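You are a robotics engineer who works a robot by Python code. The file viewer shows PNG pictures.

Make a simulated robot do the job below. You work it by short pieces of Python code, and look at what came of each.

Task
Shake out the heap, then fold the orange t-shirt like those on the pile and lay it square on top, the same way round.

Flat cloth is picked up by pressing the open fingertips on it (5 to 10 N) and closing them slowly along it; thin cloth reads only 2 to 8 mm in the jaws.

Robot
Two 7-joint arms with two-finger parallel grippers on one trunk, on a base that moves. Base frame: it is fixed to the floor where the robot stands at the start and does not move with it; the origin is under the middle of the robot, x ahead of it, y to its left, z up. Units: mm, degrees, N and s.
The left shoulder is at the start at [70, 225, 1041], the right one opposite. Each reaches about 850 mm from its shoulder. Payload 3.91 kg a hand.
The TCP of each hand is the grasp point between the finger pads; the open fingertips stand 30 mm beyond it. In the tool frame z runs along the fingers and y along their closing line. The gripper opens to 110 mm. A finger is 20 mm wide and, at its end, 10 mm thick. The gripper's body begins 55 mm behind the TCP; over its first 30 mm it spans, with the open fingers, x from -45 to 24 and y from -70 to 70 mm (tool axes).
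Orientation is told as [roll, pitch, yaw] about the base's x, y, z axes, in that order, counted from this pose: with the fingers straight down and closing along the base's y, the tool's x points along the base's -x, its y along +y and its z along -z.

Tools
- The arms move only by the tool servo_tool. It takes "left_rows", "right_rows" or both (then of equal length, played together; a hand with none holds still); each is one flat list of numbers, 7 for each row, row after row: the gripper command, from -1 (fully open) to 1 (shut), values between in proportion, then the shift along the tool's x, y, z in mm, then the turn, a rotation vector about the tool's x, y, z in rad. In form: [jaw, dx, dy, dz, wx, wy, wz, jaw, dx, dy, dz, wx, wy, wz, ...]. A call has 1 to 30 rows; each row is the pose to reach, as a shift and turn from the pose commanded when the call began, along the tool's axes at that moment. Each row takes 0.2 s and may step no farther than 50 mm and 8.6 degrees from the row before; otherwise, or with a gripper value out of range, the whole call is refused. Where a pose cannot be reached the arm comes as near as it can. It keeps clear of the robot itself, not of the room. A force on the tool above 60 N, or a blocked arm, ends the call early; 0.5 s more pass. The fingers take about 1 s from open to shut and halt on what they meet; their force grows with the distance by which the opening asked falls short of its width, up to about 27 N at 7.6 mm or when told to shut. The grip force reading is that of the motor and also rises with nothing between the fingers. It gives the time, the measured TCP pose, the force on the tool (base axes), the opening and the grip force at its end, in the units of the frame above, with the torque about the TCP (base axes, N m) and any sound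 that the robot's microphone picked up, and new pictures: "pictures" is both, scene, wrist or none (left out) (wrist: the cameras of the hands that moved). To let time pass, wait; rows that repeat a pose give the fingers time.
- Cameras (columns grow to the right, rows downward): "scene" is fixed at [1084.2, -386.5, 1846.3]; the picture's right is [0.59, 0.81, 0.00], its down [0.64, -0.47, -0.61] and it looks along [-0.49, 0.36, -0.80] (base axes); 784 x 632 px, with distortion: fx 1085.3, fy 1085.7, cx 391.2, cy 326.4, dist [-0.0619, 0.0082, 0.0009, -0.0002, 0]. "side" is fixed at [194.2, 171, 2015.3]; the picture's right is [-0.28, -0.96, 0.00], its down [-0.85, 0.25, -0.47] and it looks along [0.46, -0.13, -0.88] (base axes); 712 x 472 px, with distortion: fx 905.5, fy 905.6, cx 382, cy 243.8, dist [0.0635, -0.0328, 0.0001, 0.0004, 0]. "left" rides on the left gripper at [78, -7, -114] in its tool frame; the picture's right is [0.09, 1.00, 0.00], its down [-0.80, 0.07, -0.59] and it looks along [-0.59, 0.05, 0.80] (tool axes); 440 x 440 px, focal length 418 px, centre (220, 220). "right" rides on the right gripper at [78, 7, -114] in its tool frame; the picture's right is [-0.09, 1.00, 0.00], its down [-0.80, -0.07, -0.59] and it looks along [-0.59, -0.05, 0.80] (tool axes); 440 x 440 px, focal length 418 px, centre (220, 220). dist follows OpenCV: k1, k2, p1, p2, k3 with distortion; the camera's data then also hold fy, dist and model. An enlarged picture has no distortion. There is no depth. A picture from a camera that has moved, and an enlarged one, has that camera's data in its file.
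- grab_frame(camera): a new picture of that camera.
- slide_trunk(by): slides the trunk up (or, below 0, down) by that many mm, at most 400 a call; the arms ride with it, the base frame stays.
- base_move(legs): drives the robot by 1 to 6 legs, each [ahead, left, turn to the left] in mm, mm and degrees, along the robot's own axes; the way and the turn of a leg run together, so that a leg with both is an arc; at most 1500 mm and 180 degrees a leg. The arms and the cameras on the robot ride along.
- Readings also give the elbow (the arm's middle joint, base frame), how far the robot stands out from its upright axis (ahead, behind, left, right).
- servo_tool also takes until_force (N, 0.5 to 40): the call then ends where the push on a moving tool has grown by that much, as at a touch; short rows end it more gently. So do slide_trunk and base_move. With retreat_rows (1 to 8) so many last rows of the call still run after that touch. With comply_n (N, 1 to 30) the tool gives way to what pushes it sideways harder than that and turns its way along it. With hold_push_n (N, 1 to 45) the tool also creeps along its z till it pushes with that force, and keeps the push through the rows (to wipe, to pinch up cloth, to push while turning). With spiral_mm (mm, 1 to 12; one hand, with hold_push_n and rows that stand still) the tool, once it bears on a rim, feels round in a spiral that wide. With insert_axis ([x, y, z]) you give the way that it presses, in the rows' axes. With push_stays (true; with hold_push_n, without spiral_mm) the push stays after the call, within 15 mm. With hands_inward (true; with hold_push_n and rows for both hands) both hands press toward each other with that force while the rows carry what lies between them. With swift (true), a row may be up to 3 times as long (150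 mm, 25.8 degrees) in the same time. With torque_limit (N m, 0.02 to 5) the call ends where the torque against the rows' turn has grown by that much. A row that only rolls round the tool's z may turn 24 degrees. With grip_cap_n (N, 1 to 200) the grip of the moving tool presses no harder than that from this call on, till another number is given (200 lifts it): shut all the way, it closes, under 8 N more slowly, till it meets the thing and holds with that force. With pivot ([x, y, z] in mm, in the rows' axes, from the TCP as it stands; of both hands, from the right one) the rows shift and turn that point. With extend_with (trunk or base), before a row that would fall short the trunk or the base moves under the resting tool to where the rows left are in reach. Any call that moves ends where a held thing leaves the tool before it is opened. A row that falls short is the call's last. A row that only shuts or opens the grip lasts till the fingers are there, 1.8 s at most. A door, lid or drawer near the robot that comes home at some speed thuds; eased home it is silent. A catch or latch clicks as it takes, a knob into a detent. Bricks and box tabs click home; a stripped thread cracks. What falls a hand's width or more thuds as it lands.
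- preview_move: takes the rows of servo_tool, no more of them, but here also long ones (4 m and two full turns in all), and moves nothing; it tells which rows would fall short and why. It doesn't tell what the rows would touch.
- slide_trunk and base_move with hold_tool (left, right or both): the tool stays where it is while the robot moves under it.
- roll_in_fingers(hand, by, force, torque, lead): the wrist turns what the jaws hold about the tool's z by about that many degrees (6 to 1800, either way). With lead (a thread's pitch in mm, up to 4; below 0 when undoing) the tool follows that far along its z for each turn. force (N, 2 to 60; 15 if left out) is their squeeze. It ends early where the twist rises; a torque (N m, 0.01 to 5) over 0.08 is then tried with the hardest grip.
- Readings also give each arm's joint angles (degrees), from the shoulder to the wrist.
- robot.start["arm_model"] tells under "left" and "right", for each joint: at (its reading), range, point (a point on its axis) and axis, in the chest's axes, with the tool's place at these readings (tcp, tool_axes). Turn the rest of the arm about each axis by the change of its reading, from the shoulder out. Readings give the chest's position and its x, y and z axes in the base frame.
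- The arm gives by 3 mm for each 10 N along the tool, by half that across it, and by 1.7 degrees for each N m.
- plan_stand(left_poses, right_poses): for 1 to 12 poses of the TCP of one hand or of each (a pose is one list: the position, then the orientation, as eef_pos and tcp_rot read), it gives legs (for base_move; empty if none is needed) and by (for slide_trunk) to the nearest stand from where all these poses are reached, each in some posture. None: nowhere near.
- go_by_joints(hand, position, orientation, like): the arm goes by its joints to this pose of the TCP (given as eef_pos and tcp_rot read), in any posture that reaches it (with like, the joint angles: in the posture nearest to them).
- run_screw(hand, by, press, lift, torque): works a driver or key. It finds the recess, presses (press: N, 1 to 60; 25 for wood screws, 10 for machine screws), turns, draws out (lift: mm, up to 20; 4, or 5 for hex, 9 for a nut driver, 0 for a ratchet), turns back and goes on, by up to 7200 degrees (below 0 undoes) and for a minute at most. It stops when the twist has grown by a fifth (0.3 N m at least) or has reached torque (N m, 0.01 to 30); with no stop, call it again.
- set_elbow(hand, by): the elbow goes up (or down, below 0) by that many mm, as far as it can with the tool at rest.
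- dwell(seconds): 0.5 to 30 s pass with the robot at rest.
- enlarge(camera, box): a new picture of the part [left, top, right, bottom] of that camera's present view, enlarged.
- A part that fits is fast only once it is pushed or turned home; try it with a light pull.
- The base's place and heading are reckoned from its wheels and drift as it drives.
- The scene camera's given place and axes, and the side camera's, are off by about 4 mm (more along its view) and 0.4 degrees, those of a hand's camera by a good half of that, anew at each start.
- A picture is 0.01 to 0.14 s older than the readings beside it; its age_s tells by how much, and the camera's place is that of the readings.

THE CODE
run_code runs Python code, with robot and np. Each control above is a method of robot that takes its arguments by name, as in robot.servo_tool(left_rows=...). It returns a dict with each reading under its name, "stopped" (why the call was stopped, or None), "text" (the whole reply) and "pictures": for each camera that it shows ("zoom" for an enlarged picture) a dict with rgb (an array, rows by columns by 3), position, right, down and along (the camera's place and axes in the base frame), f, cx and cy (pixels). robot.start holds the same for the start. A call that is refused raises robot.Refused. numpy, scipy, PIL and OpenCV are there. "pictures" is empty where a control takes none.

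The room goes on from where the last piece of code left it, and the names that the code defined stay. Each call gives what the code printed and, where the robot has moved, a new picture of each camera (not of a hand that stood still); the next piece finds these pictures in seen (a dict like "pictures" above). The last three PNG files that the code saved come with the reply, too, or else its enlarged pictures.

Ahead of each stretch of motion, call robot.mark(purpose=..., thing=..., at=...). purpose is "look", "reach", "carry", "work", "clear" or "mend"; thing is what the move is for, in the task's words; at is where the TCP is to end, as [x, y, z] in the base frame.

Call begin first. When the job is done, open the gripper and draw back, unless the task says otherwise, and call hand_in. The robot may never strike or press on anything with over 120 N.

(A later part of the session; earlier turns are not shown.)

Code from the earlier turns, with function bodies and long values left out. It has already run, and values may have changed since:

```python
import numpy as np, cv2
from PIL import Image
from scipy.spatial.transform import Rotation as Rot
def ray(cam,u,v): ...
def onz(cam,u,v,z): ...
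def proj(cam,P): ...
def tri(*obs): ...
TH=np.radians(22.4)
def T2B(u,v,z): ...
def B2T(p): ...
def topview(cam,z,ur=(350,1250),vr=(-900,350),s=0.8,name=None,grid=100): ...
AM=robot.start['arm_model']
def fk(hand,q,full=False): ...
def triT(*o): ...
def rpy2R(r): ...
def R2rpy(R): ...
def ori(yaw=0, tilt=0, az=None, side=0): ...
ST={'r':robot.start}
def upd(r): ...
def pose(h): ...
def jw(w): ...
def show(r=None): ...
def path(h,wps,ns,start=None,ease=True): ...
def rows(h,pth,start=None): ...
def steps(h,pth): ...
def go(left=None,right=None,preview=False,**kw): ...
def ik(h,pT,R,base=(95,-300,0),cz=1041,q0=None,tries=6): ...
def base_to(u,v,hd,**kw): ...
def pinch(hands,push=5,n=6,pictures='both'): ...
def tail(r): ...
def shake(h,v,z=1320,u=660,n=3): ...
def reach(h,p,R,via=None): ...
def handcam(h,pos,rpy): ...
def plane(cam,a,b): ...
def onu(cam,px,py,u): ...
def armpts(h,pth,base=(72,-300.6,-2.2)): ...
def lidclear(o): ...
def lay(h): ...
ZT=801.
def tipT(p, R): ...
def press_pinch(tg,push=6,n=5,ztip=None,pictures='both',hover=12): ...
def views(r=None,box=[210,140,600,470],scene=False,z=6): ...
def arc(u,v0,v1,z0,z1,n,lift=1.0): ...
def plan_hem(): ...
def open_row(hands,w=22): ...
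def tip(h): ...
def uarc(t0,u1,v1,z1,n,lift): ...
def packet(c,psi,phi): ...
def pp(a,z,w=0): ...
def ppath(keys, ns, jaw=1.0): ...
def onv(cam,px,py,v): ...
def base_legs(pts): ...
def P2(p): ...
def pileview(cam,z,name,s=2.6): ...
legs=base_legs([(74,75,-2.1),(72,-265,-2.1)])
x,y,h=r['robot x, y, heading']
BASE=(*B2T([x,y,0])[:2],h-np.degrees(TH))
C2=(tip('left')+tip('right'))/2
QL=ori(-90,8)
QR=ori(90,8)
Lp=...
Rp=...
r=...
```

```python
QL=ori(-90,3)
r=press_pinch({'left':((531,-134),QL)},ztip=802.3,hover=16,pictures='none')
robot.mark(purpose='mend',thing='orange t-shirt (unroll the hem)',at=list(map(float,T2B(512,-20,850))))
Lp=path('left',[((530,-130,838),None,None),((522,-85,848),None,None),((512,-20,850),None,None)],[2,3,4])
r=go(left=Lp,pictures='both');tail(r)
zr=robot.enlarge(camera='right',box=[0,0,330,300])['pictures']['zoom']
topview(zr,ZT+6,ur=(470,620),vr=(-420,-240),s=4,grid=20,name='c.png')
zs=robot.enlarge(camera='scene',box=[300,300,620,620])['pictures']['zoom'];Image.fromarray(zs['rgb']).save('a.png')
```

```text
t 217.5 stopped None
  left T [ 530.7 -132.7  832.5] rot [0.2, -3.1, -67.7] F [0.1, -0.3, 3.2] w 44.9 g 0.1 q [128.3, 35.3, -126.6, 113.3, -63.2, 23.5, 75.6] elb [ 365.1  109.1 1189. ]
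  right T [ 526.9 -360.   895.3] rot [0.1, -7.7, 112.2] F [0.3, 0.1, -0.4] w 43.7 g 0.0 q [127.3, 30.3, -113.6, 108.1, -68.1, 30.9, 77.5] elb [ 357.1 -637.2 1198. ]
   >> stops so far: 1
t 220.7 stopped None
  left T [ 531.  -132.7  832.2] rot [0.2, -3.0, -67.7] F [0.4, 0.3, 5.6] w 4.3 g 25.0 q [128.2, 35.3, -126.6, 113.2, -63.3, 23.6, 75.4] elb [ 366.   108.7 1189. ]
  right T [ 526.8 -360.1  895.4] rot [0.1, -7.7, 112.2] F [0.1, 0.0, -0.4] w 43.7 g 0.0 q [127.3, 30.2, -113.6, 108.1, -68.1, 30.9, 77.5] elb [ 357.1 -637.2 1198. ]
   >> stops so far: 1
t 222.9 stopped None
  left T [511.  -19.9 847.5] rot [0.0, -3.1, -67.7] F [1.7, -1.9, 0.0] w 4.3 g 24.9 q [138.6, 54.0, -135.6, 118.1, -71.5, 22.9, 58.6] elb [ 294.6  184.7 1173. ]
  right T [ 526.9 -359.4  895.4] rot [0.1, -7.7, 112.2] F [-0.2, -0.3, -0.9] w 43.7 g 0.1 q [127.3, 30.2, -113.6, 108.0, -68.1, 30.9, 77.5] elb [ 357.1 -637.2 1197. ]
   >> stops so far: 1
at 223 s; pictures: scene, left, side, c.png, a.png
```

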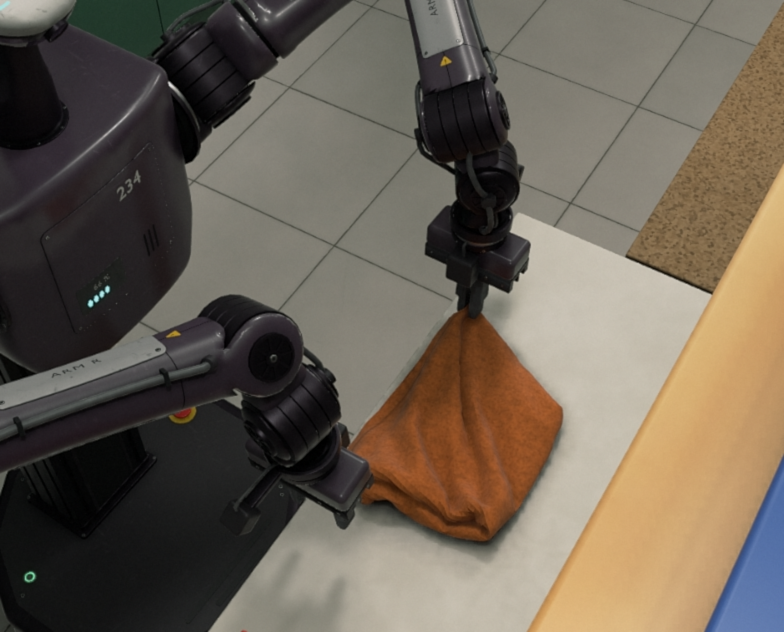

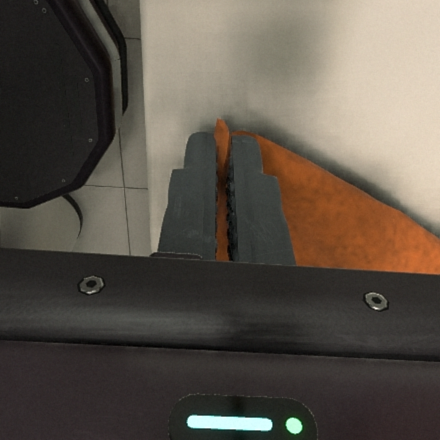

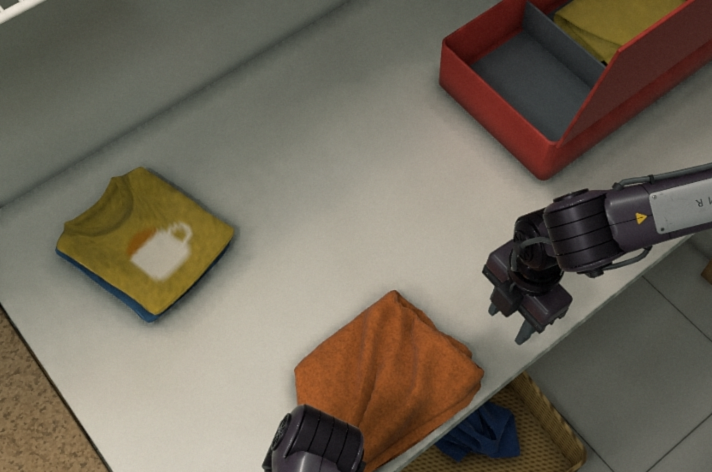

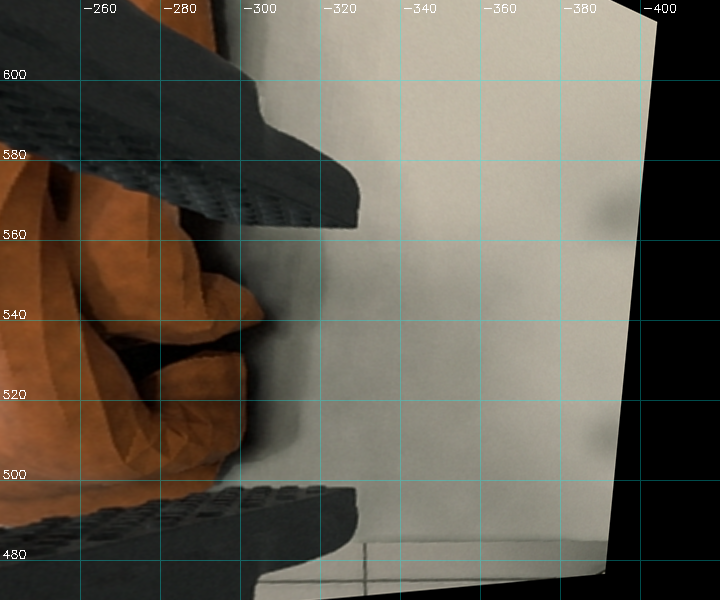

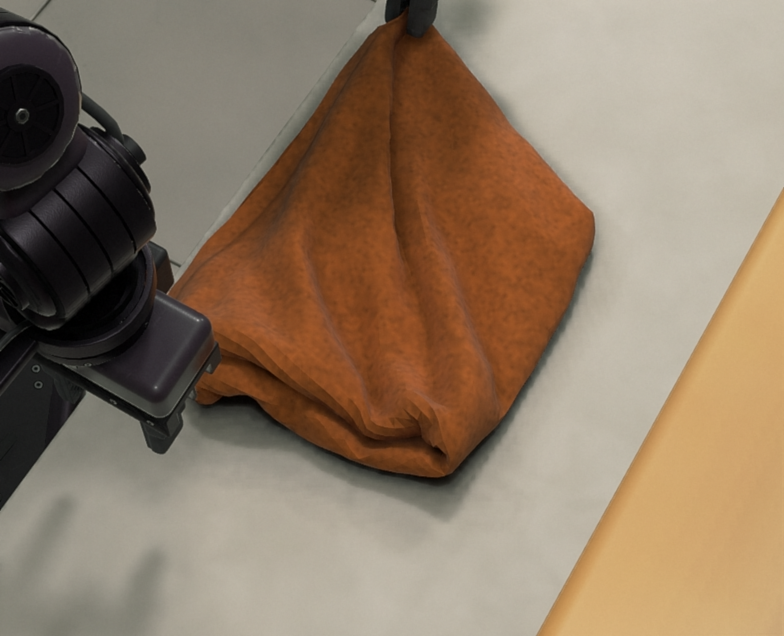

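```python
zr=robot.enlarge(camera='right',box=[150,110,330,290])['pictures']['zoom']
zd=robot.enlarge(camera='side',box=[410,320,520,430])['pictures']['zoom']
zz=robot.grab_frame(camera='right')
```

```text
at 223 s; pictures: 261_zoom.png, 262_zoom.png
```

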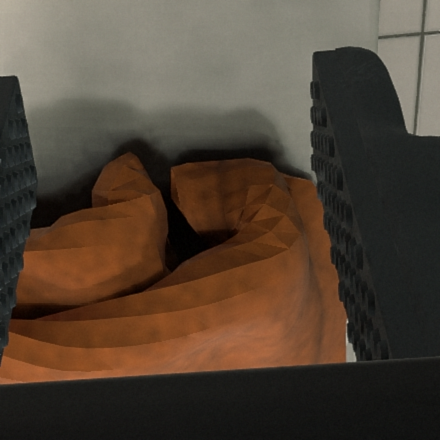

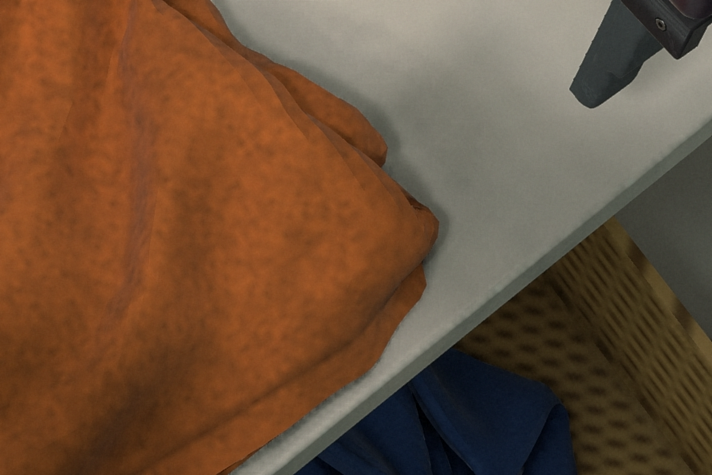

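```python
robot.mark(purpose='mend',thing='orange t-shirt (lift to free the hem)',at=list(map(float,T2B(590,-150,1215))))
Lp=path('left',[((530,-60,930),ori(-90,10,az=-20),None),((570,-130,1090),ori(-90,28,az=-10),None),((590,-150,1215),ori(-90,42,az=-10),None)],[3,5,5])
r=go(left=Lp,preview=True)
if 'every row' in r['text']:
    r=go(left=Lp,pictures='both');tail(r)
    zs=robot.enlarge(camera='scene',box=[360,130,660,560])['pictures']['zoom']
    zr=robot.enlarge(camera='right',box=[60,100,380,300])['pictures']['zoom']
    zd=robot.enlarge(camera='side',box=[280,200,500,420])['pictures']['zoom']
```

```text
[('left', (np.float64(38.2), np.float64(3.6)))]
every row is in reach
t 226.4 stopped None
  left T [ 590.6 -151.  1215.1] rot [41.7, -6.6, -69.9] F [0.4, -0.3, -1.5] w 4.3 g 24.1 q [162.6, 30.7, -114.2, 93.7, -75.5, 28.1, 65.7] elb [ 245.5   89.2 1294. ]
  right T [ 527.  -360.   895.3] rot [0.1, -7.7, 112.2] F [-0.1, 0.6, -0.8] w 43.7 g 0.0 q [127.3, 30.2, -113.6, 108.0, -68.1, 30.9, 77.5] elb [ 357.1 -637.2 1197. ]
   >> stops so far: 1
at 227 s; pictures: scene, left, side, 266_zoom.png, 267_zoom.png, 268_zoom.png
```

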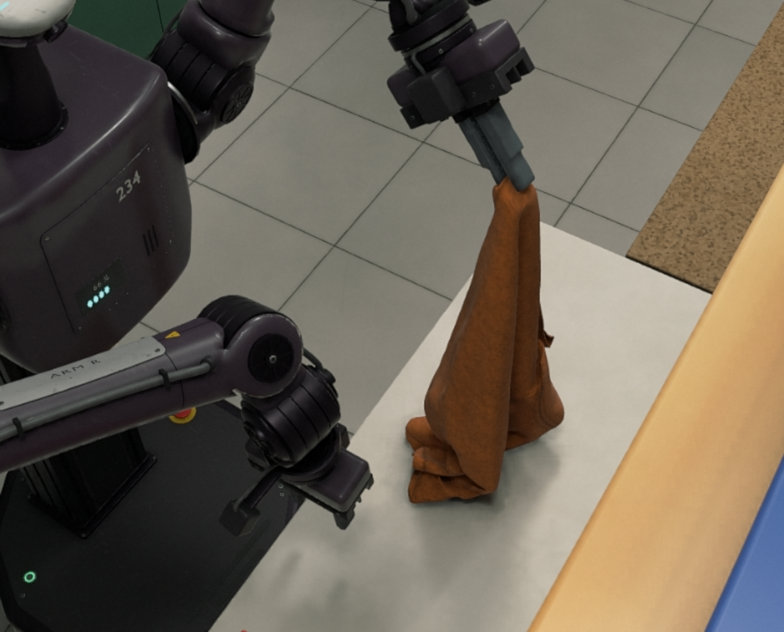

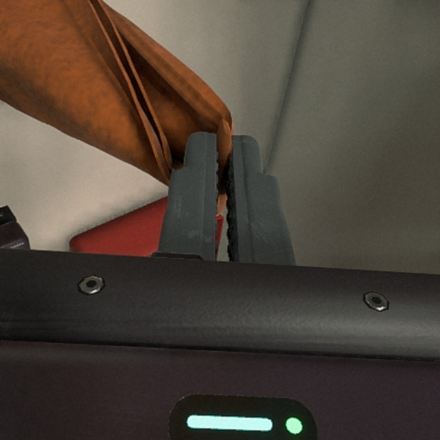

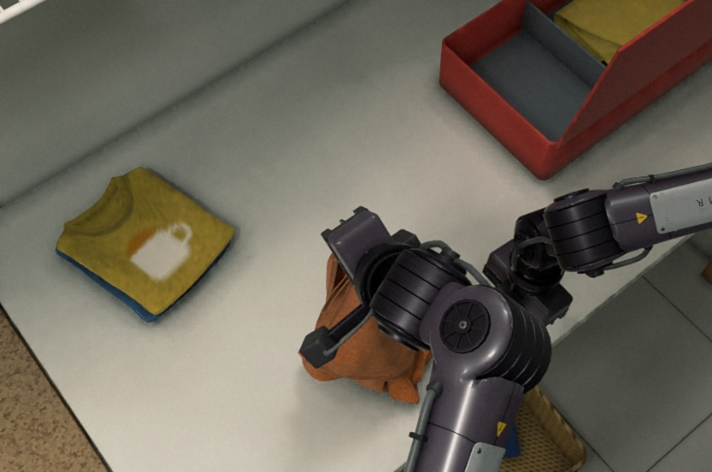

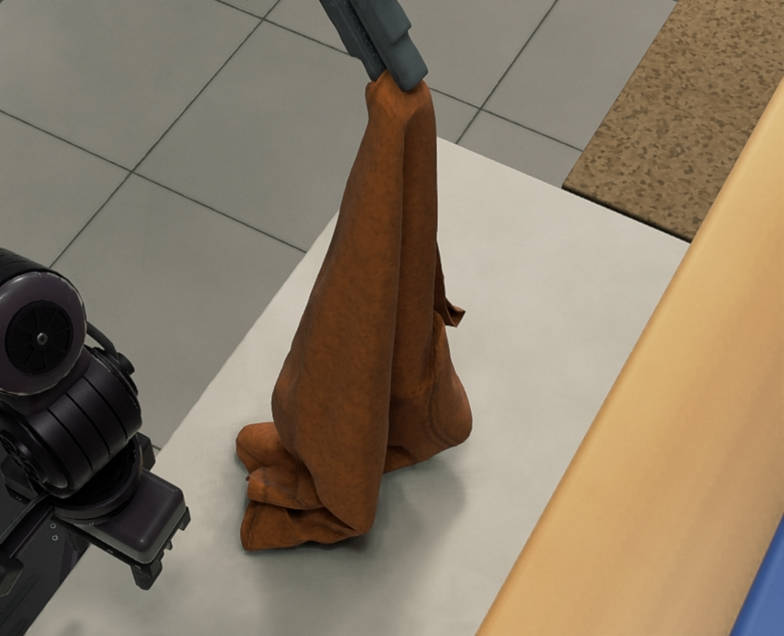

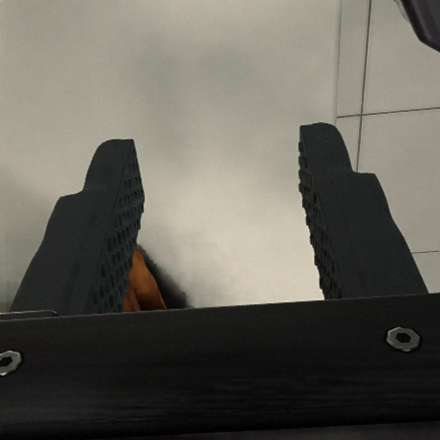

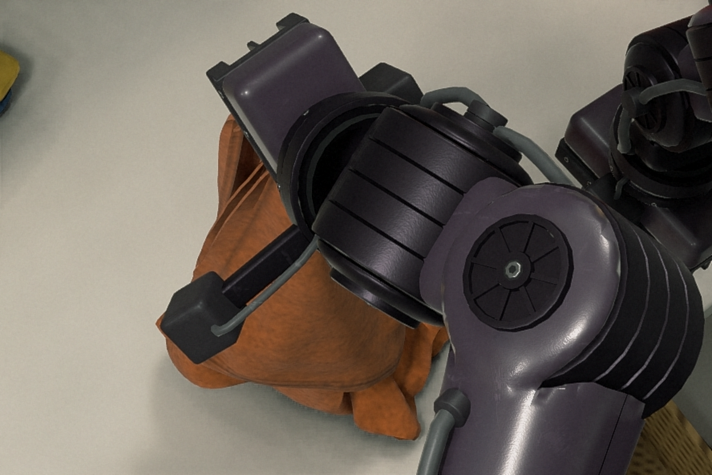

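```python
from PIL import Image
a=robot.grab_frame(camera='scene')['pictures']['scene']
b=robot.grab_frame(camera='side')['pictures']['side']
c=robot.grab_frame(camera='right')['pictures']['right']
Image.fromarray(a['rgb']).save('a.png');Image.fromarray(b['rgb']).save('b.png');Image.fromarray(c['rgb']).resize((880,880)).save('c.png')
```

```text
at 229 s; pictures: a.png, b.png, c.png
```

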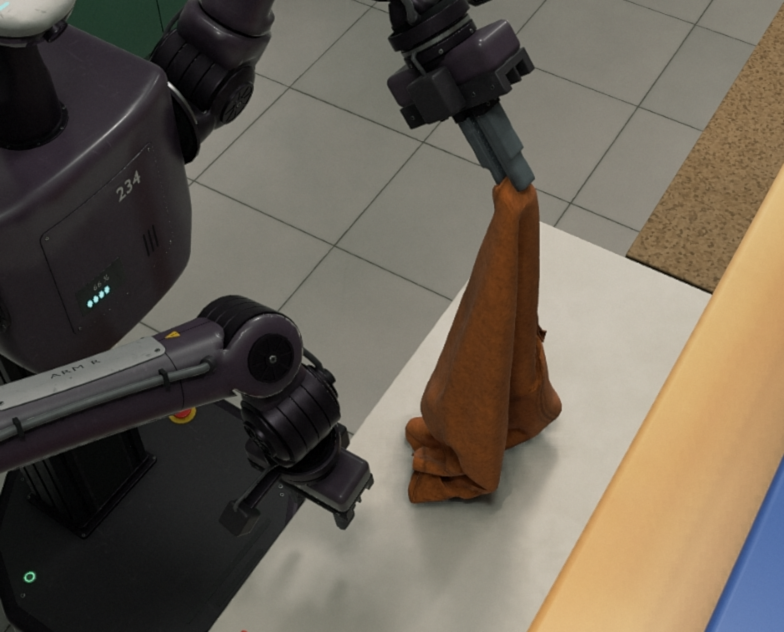

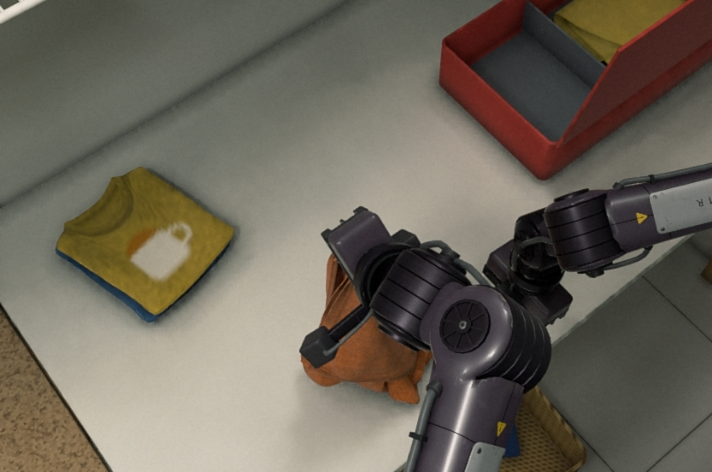

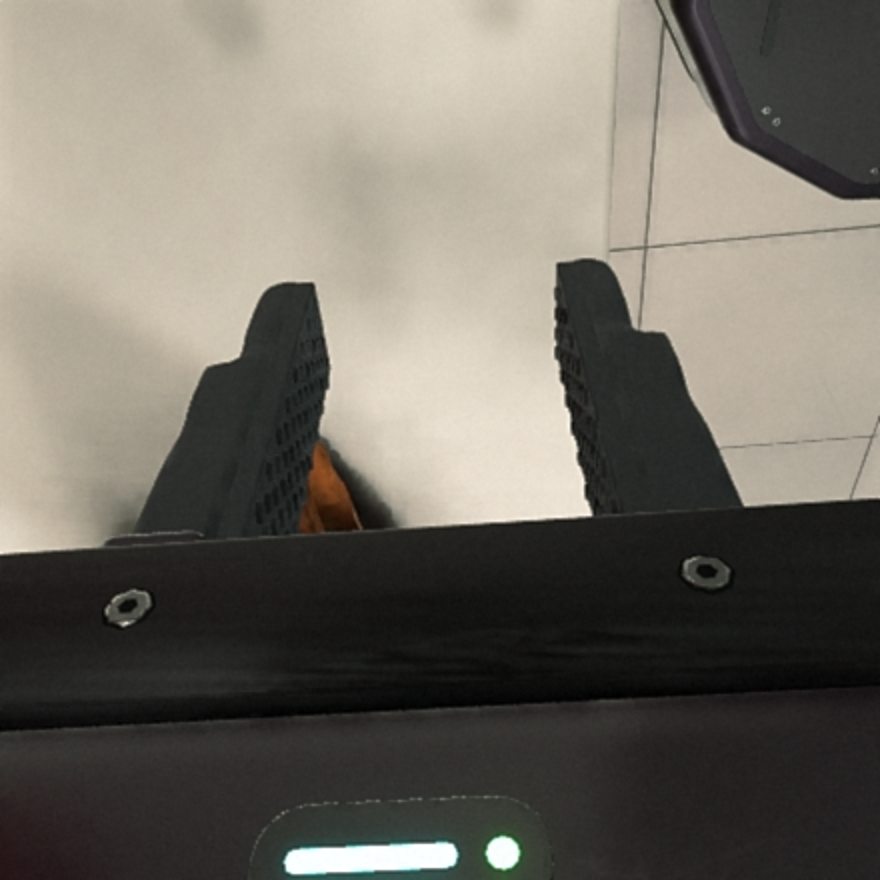

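```python
zs=robot.enlarge(camera='scene',box=[340,160,660,520])['pictures']['zoom']
zd=robot.enlarge(camera='side',box=[280,230,460,420])['pictures']['zoom']
cl=robot.grab_frame(camera='left')['pictures']['left']
def enh(im,g=0.7): return (255*(im/255.)**g).astype(np.uint8)
Image.fromarray(enh(zs['rgb'])).save('a.png');Image.fromarray(enh(zd['rgb'])).save('b.png');Image.fromarray(enh(cl['rgb'])).resize((880,880),Image.BICUBIC).save('c.png')
print(zs['rgb'].shape,zd['rgb'].shape)
```

```text
(636, 784, 3) (475, 712, 3)
at 229 s; pictures: a.png, b.png, c.png
```

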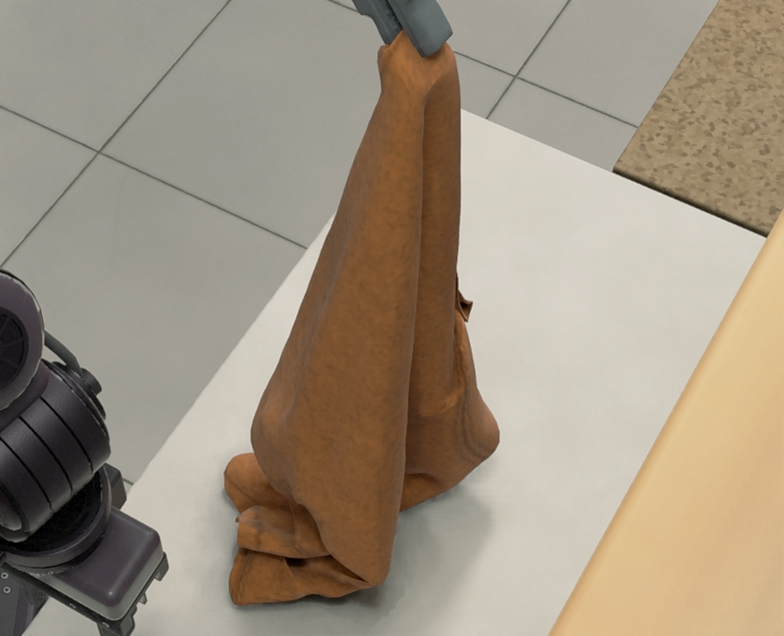

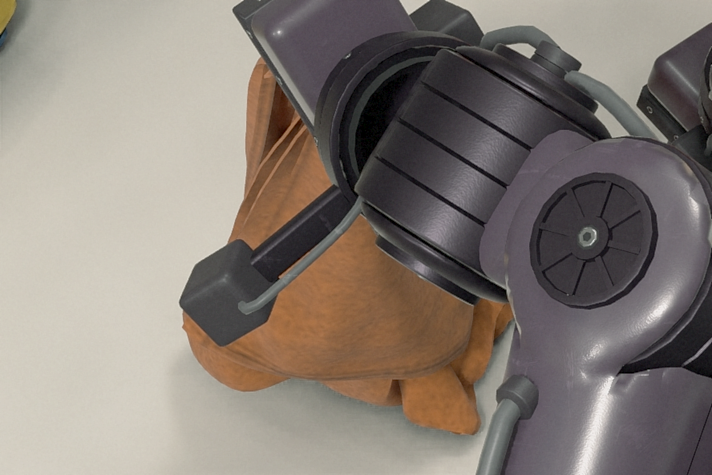

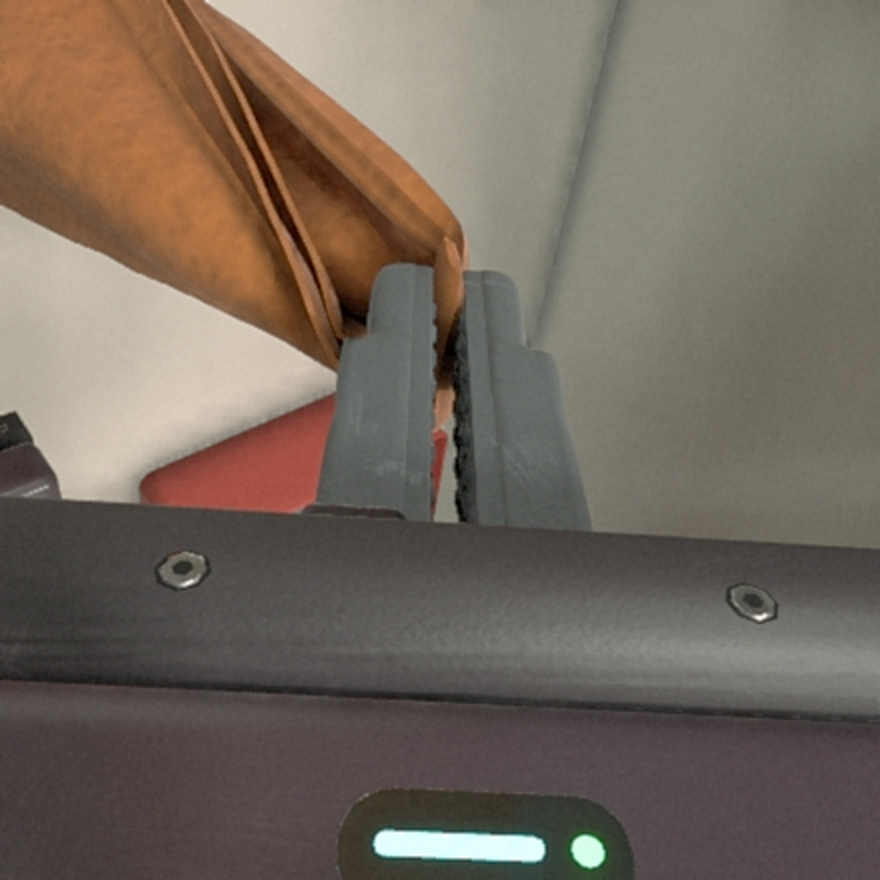

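```python
zs2=robot.enlarge(camera='scene',box=[480,310,610,460])['pictures']['zoom']
zd2=robot.enlarge(camera='side',box=[285,280,405,400])['pictures']['zoom']
zl=robot.enlarge(camera='left',box=[0,0,240,240])['pictures']['zoom']
Image.fromarray(enh(zs2['rgb'],0.6)).save('a.png');Image.fromarray(enh(zd2['rgb'],0.6)).resize((1068,712),Image.BICUBIC).save('b.png');Image.fromarray(enh(zl['rgb'])).resize((880,880),Image.BICUBIC).save('c.png')
print(zs2['rgb'].shape,zd2['rgb'].shape)
print(triT((zs,497,440),(zd,183,320)))
print(triT((zs,470,302),(zd,235,230)))
print(triT((zs,470,302),(zd,245,200)))
print(tip('left'))
```

```text
(636, 784, 3) (475, 712, 3)
(array([ 672.9, -112.9,  832.7]), [1.3, 1.3])
(array([ 643.6, -135. ,  981.3]), [3.8, 3.8])
(array([ 647.4, -145.6,  995.9]), [3.4, 3.4])
[ 610.5 -154.3 1192.8]
at 229 s; pictures: a.png, b.png, c.png
```

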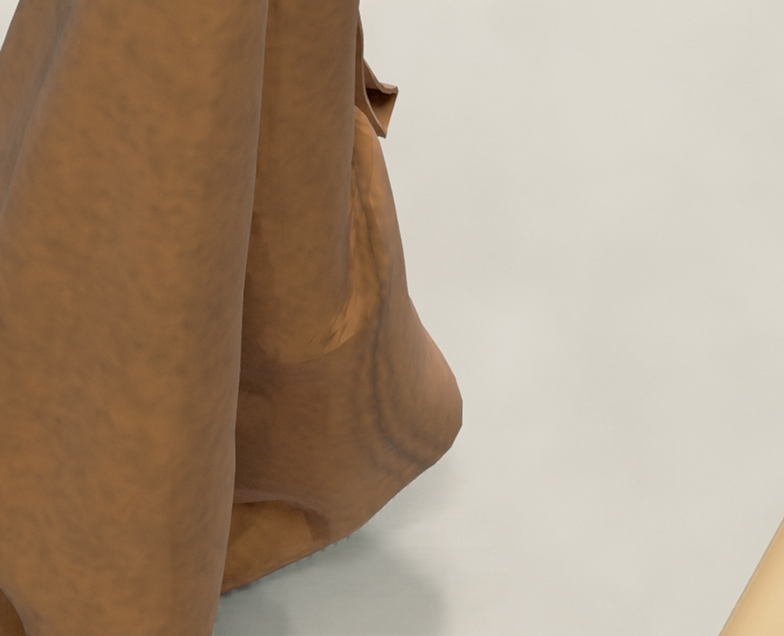

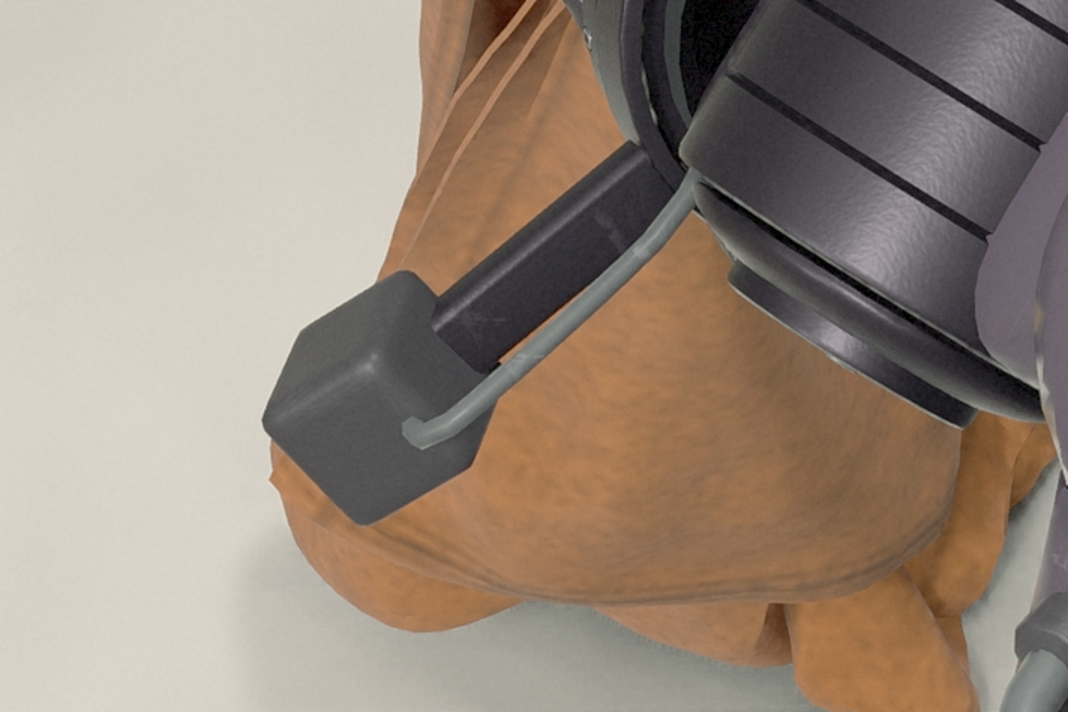

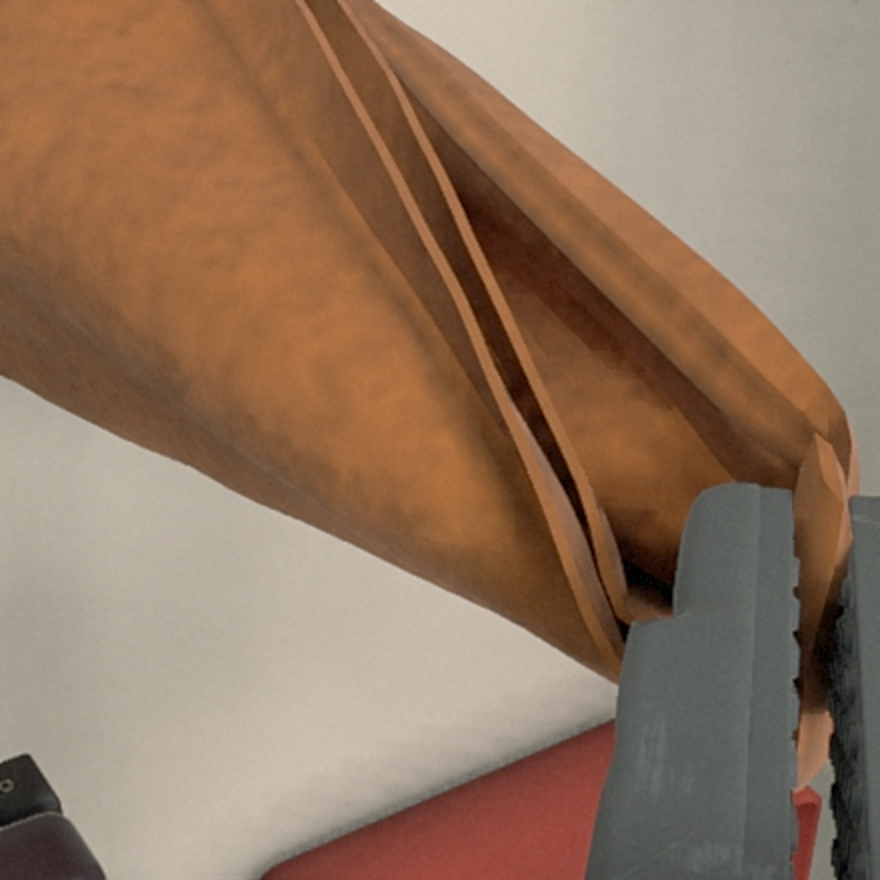

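```python
for p in [(398,90),(385,137)]:
    for q in [(270,480),(300,400),(380,280),(395,250)]:
        print(p,q,triT((zs2,*p),(zd2,q[0]/1.5,q[1]/1.5)))
# epipolar line of scene tip in side zoom
im=cv2.resize(enh(zd2['rgb'],0.6),(1068,712),interpolation=cv2.INTER_CUBIC)
for p,col in (((398,90),(0,255,0)),((385,137),(0,255,255)),((462,412),(255,0,255))):
    for z in range(820,1041,20):
        P=onz(zs2,*p,z);x=proj(zd2,P)[0]*1.5
        cv2.circle(im,(int(x[0]),int(x[1])),3,col,-1);cv2.putText(im,str(z),(int(x[0])+5,int(x[1])),0,0.4,col,1)
        if col==(0,255,0): print(z,B2T(P).round(), np.linalg.norm(B2T(P)-tip('left')).round())
Image.fromarray(im).save('b.png')
```

```text
(398, 90) (270, 480) (array([634.9, -94.3, 929.3]), [1.1, 1.1])
(398, 90) (300, 400) (array([ 639.1, -107.1,  946.8]), [1.0, 1.0])
(398, 90) (380, 280) (array([ 643.1, -129.6,  974.2]), [4.3, 4.3])
(398, 90) (395, 250) (array([ 644.4, -134.6,  980.7]), [4.6, 4.6])
(385, 137) (270, 480) (array([637.4, -97.8, 916. ]), [1.4, 1.4])
(385, 137) (300, 400) (array([ 641.7, -110.7,  933.9]), [1.5, 1.5])
(385, 137) (380, 280) (array([ 645.7, -133.3,  962. ]), [1.9, 1.9])
(385, 137) (395, 250) (array([ 647. , -138.3,  968.6]), [2.3, 2.3])
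820 [610. -13. 820.] 399.0
840 [614. -28. 840.] 375.0
860 [619. -42. 860.] 351.0
880 [624. -57. 880.] 328.0
900 [629. -72. 900.] 305.0
920 [633. -87. 920.] 282.0
940 [ 638. -101.  940.] 260.0
960 [ 643. -116.  960.] 238.0
980 [ 648. -131.  980.] 217.0
1000 [ 653. -146. 1000.] 198.0
1020 [ 657. -161. 1020.] 179.0
1040 [ 662. -175. 1040.] 163.0
at 229 s; pictures: b.png
```

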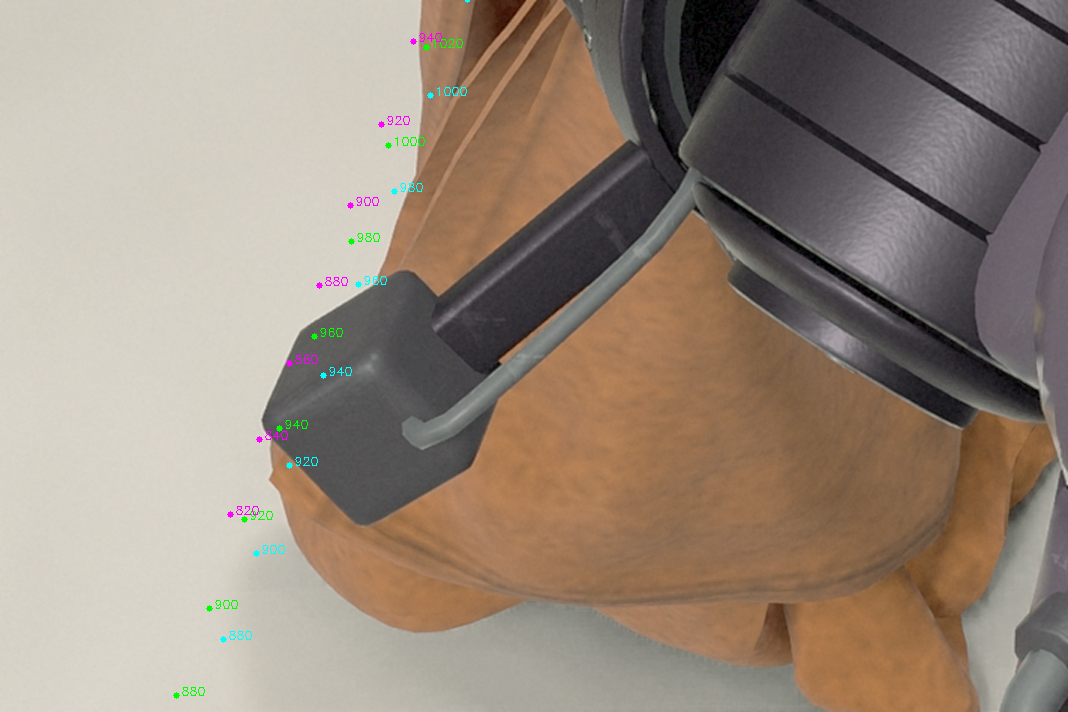

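```python
show()
print(BASE, AM['left']['range'],AM['right']['range'])
RL0=pose('left')[1]
qL=np.array(ST['r']['left_joint angles'])
def Rz(a): return Rot.from_euler('z',a,degrees=True).as_matrix()
cz=ST['r']['chest position'][2]
for tp in [(660,-130,1325),(640,-50,1325),(620,-200,1325)]:
  for tilt,azf in [(42,0.0),(42,0.3),(42,0.5),(60,0.3),(60,0.5),(75,0.4),(25,0.0)]:
    q=qL.copy();res=[]
    for a in range(0,181,15):
        R=ori(-90+a,tilt,az=-10+azf*a)
        e,q=ik('left',tipT(tp,R),R,base=BASE,cz=cz,q0=q,tries=1)
        if e>2:break
        last=(a,q.round())
    print(tp,tilt,azf,last)
```

```text
t 226.4 stopped None
  left T [ 590.6 -151.  1215.1] rot [41.7, -6.6, -69.9] F [0.4, -0.3, -1.5] w 4.3 g 24.1 q [162.6, 30.7, -114.2, 93.7, -75.5, 28.1, 65.7] elb [ 245.5   89.2 1294. ]
  right T [ 527.  -360.   895.3] rot [0.1, -7.7, 112.2] F [-0.1, 0.6, -0.8] w 43.7 g 0.0 q [127.3, 30.2, -113.6, 108.0, -68.1, 30.9, 77.5] elb [ 357.1 -637.2 1197. ]
(np.float64(77.77145014571991), np.float64(-265.0342837110546), np.float64(-1.5)) [[-66.0, 170.0], [-23.0, 147.0], [-147.0, 147.0], [2.0, 144.0], [-84.0, 84.0], [-115.0, 115.0], [-172.0, 172.0]] [[-66.0, 170.0], [-23.0, 147.0], [-147.0, 147.0], [2.0, 144.0], [-84.0, 84.0], [-115.0, 115.0], [-172.0, 172.0]]
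(660, -130, 1325) 42 0.0 (135, array([ 160.,    2., -138.,   40.,  -82.,   58.,  169.]))
(660, -130, 1325) 42 0.3 (30, array([ 162.,   -2., -145.,   40.,  -80.,   61.,   64.]))
(660, -130, 1325) 42 0.5 (15, array([ 163.,   -1., -145.,   43.,  -77.,   61.,   52.]))
(660, -130, 1325) 60 0.3 (120, array([ 166.,   -4., -135.,   58.,  -82.,   28.,  161.]))
(660, -130, 1325) 60 0.5 (75, array([ 166.,   -6., -138.,   57.,  -82.,   30.,  115.]))
(660, -130, 1325) 75 0.4 (120, array([ 168.,  -12., -141.,   65.,  -82.,   18.,  165.]))
(660, -130, 1325) 25 0.0 (120, array([ 168.,  -12., -141.,   65.,  -82.,   18.,  165.]))
(640, -50, 1325) 42 0.0 (135, array([ 166.,   14., -139.,   49.,  -82.,   55.,  164.]))
(640, -50, 1325) 42 0.3 (45, array([ 167.,    8., -144.,   50.,  -82.,   54.,   73.]))
(640, -50, 1325) 42 0.5 (30, array([ 167.,    7., -145.,   50.,  -82.,   54.,   58.]))
(640, -50, 1325) 60 0.3 (75, array([ 168.,   25., -120.,   77.,  -82.,   14.,  117.]))
(640, -50, 1325) 60 0.5 (45, array([ 168.,   25., -120.,   77.,  -82.,   14.,   87.]))
(640, -50, 1325) 75 0.4 (60, array([ 166.,   33., -114.,   93.,  -81.,   -7.,  111.]))
(640, -50, 1325) 25 0.0 (60, array([ 166.,   33., -114.,   93.,  -81.,   -7.,  111.]))
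(620, -200, 1325) 42 0.0 (120, array([ 165.,   -0., -131.,   47.,  -82.,   56.,  164.]))
(620, -200, 1325) 42 0.3 (45, array([ 166.,  -11., -145.,   43.,  -82.,   64.,   84.]))
(620, -200, 1325) 42 0.5 (30, array([ 167.,  -11., -145.,   43.,  -82.,   64.,   69.]))
(620, -200, 1325) 60 0.3 (60, array([ 168.,    7., -115.,   70.,  -82.,   21.,  116.]))
(620, -200, 1325) 60 0.5 (30, array([ 167.,   10., -114.,   72.,  -81.,   20.,   88.]))
(620, -200, 1325) 75 0.4 (60, array([ 168.,    9., -113.,   83.,  -82.,    2.,  124.]))
(620, -200, 1325) 25 0.0 (60, array([ 168.,    9., -113.,   83.,  -82.,    2.,  124.]))
at 229 s; pictures: none, as the robot has not moved
```

```python
qR=np.array(ST['r']['right_joint angles'])
RR0=pose('right')[1];pR0=B2T(pose('right')[0])
def follow(h,pth,q):
    out=[]
    for p,R,_ in pth:
        e,q=ik(h,p,R,base=BASE,cz=cz,q0=q,tries=1);out.append((e,q))
    return out
for tp in [(600,-140,1030),(530,-140,1030)]:
  for az in (20,0,-20,-40):
    for tilt in (60,80):
      for cam in (0,180):
        R=ori(az+cam,tilt,az=az)
        pth=path('right',[(tipT(tp,R),R,None)],[8])
        o=follow('right',pth,qR)
        P=fk('right',o[-1][1],True)
        print(tp,az,tilt,cam,max(e for e,q in o),o[-1][1].round())
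```

```text
(600, -140, 1030) 20 60 0 0.0 [127.   6. -93. 104. -71. -23. 170.]
(600, -140, 1030) 20 60 180 0.0 [ 153.   -1. -115.  108.  -47.   -8.    4.]
(600, -140, 1030) 20 80 0 0.0 [110.   7. -88. 112. -76. -59. 170.]
(600, -140, 1030) 20 80 180 0.0 [ 156.  -11. -120.  115.  -49.  -34.   21.]
(600, -140, 1030) 0 60 0 48.1 [125.  -4. -90.  88. -82. -20. 170.]
(600, -140, 1030) 0 60 180 0.0 [ 157.  -18. -114.   95.  -62.    4.   22.]
(600, -140, 1030) 0 80 0 56.8 [102.   1. -84. 102. -82. -69. 170.]
(600, -140, 1030) 0 80 180 3.8 [ 144.  -21. -109.   99.  -82.  -25.   31.]
(600, -140, 1030) -20 60 0 90.3 [ 139.  -21. -105.   65.  -82.    6.  170.]
(600, -140, 1030) -20 60 180 29.9 [ 146.  -21. -107.   82.  -82.    3.   23.]
(600, -140, 1030) -20 80 0 78.2 [  83.   -8.  -82.   92.   -0. -113.   85.]
(600, -140, 1030) -20 80 180 58.7 [ 147.  -21. -109.   93.  -82.  -13.   31.]
(600, -140, 1030) -40 60 0 142.0 [ 140.  -21. -109.   62.  -82.   12.  170.]
(600, -140, 1030) -40 60 180 81.5 [ 148.  -21. -110.   80.  -82.   12.   32.]
(600, -140, 1030) -40 80 0 163.5 [ 132.  -21. -105.   68.  -82.  -18.  170.]
(600, -140, 1030) -40 80 180 113.7 [ 149.  -21. -111.   89.  -82.   -2.   34.]
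(530, -140, 1030) 20 60 0 24.7 [119.   8. -79. 113. -82. -25. 170.]
(530, -140, 1030) 20 60 180 0.0 [ 157.    0. -106.  117.  -55.   -7.   14.]
(530, -140, 1030) 20 80 0 30.4 [103.   9. -80. 123. -82. -63. 170.]
(530, -140, 1030) 20 80 180 0.0 [ 160.  -12. -109.  124.  -63.  -31.   35.]
(530, -140, 1030) 0 60 0 81.7 [133.  -3. -89.  96. -82.  -9. 170.]
(530, -140, 1030) 0 60 180 0.0 [ 162.  -16. -104.  104.  -69.    6.   29.]
(530, -140, 1030) 0 80 0 61.2 [  80.   -1.  -81.  116.   -0. -113.   81.]
(530, -140, 1030) 0 80 180 15.7 [ 157.  -21. -102.  110.  -82.  -15.   40.]
(530, -140, 1030) -20 60 0 117.7 [ 152.  -21. -105.   74.  -82.   22.  170.]
(530, -140, 1030) -20 60 180 30.6 [ 157.  -21. -102.   93.  -82.   13.   32.]
(530, -140, 1030) -20 80 0 149.6 [ 149.  -21. -103.   81.  -82.    1.  170.]
(530, -140, 1030) -20 80 180 65.2 [ 160.  -21. -103.  104.  -82.   -1.   40.]
(530, -140, 1030) -40 60 0 163.7 [ 154.  -21. -111.   72.  -82.   31.  170.]
(530, -140, 1030) -40 60 180 79.0 [ 158.  -21. -105.   89.  -82.   22.   40.]
(530, -140, 1030) -40 80 0 189.2 [ 153.  -21. -107.   80.  -82.   11.  170.]
(530, -140, 1030) -40 80 180 115.9 [ 162.  -21. -105.   99.  -82.   11.   42.]
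at 229 s; pictures: none, as the robot has not moved
```

```python
R1=ori(-90+45,42,az=-10);R2=ori(-90+90,42,az=-10);R3=ori(-90+132,43,az=-10)
pl=path('left',[(tipT((635,-142,1290),R1),R1,1),(tipT((658,-132,1322),R2),R2,1),(tipT((665,-128,1325),R3),R3,1)],[7,6,6])
Ra=ori(135,38,az=5);Rb_=ori(186,68,az=6)
pr=path('right',[(tipT((500,-280,985),Ra),Ra,jw(55)),(tipT((510,-170,1072),Rb_),Rb_,jw(60))],[9,10])
r=go(left=pl,right=pr,preview=True)
print([ (e,q.round()) for e,q in follow('right',pr,qR)[2::4]])
```

```text
[('left', (np.float64(18.0), np.float64(7.5))), ('right', (np.float64(19.6), np.float64(6.7)))]
every row is in reach
[(np.float64(0.0), array([ 134.,   27., -112.,  116.,  -69.,   23.,   72.])), (np.float64(0.0), array([ 145.,   21., -104.,  124.,  -71.,   17.,   67.])), (np.float64(0.0), array([ 153.,   12., -101.,  123.,  -72.,   11.,   57.])), (np.float64(0.0), array([ 160.,    0., -100.,  117.,  -73.,    7.,   43.])), (np.float64(0.0), array([ 165.,   -6., -100.,  117.,  -71.,   -2.,   29.]))]
at 229 s; pictures: scene, side
```

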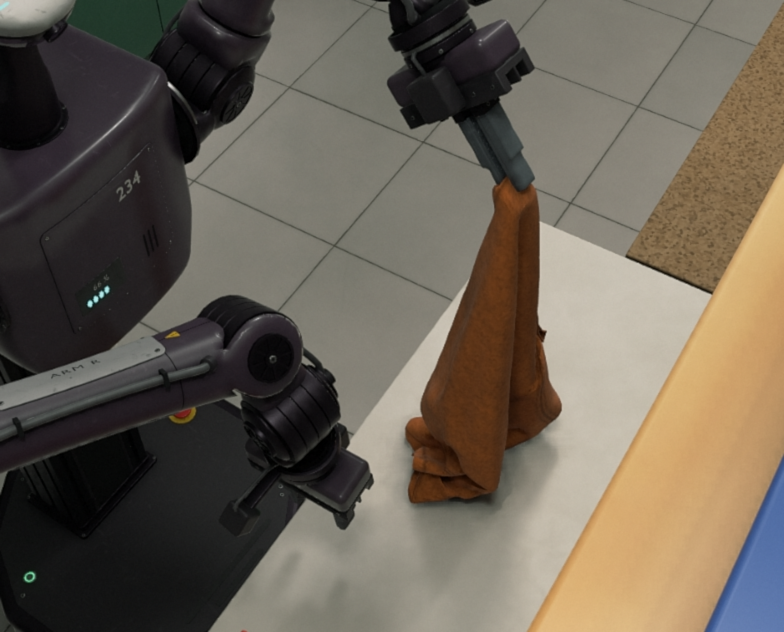

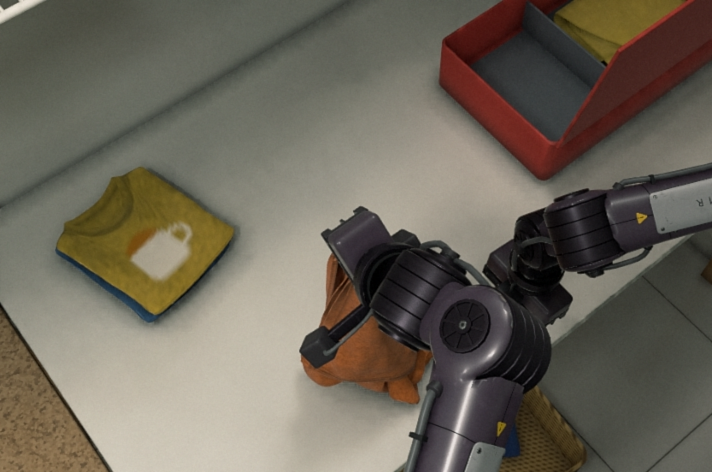

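```python
robot.mark(purpose='mend',thing='orange t-shirt (free hem corner)',at=T2B(*pr[-1][0]).round().tolist())
r=go(left=pl,right=pr,pictures='both');tail(r)
```

```text
t 233.8 stopped None
  left T [ 644.7 -124.3 1346.6] rot [-36.3, -24.9, 72.6] F [1.1, 0.4, -0.5] w 3.9 g 24.1 q [160.3, 5.2, -132.3, 41.0, -83.6, 51.9, 165.0] elb [ 268.1  -37.  1320. ]
  right T [ 482.5 -172.8 1083.8] rot [-0.5, 67.7, -152.1] F [1.2, -0.8, -2.2] w 59.7 g 0.1 q [161.5, -5.6, -97.0, 115.6, -75.7, -3.4, 28.1] elb [ 239.9 -449.3 1322. ]
   >> stops so far: 1
at 234 s; pictures: scene, right, left, side
```

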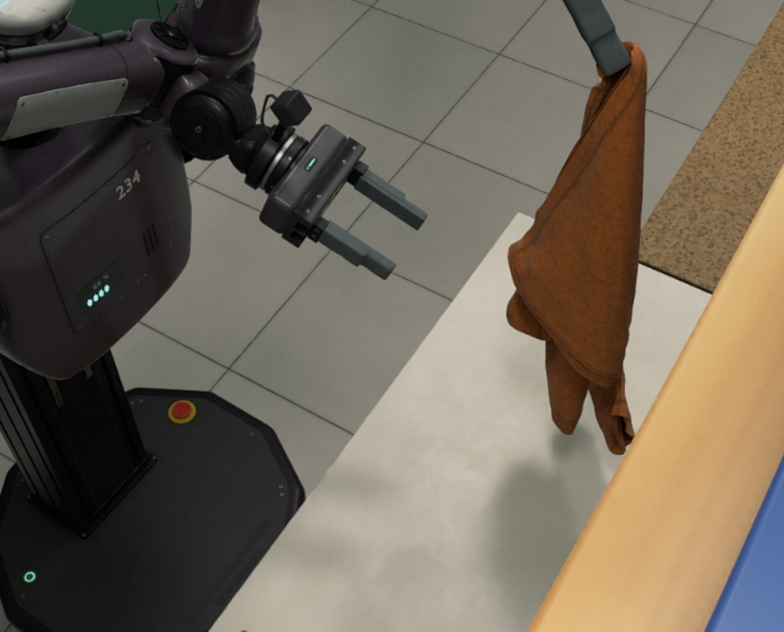

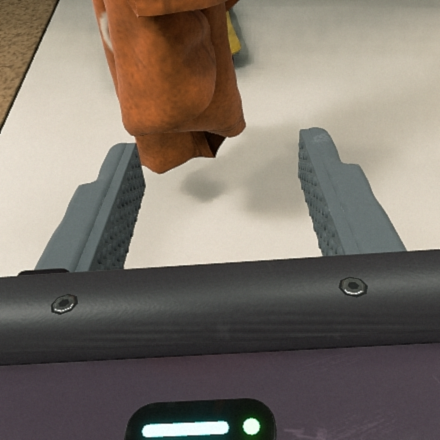

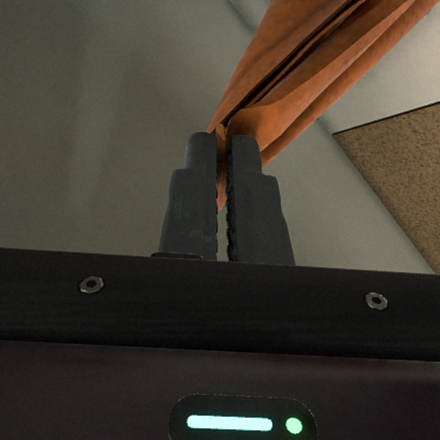

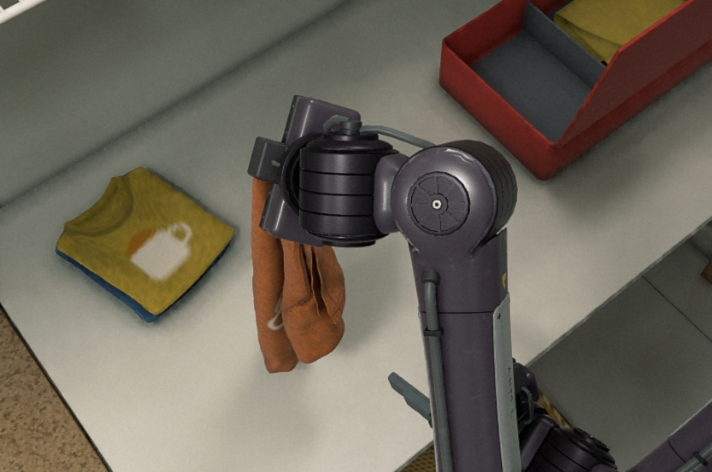

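```python
zs2=robot.enlarge(camera='scene',box=[470,170,630,340])['pictures']['zoom']
zd2=robot.enlarge(camera='side',box=[240,235,400,385])['pictures']['zoom']
cl=robot.grab_frame(camera='left')['pictures']['left']
Image.fromarray(enh(zs2['rgb'],0.6)).save('a.png');Image.fromarray(enh(zd2['rgb'],0.6)).resize((1424,950),Image.BICUBIC).save('b.png');Image.fromarray(enh(cl['rgb'])).resize((880,880),Image.BICUBIC).save('c.png')
print(zs2['rgb'].shape,zd2['rgb'].shape)
```

```text
(636, 784, 3) (475, 712, 3)
at 234 s; pictures: a.png, b.png, c.png
```

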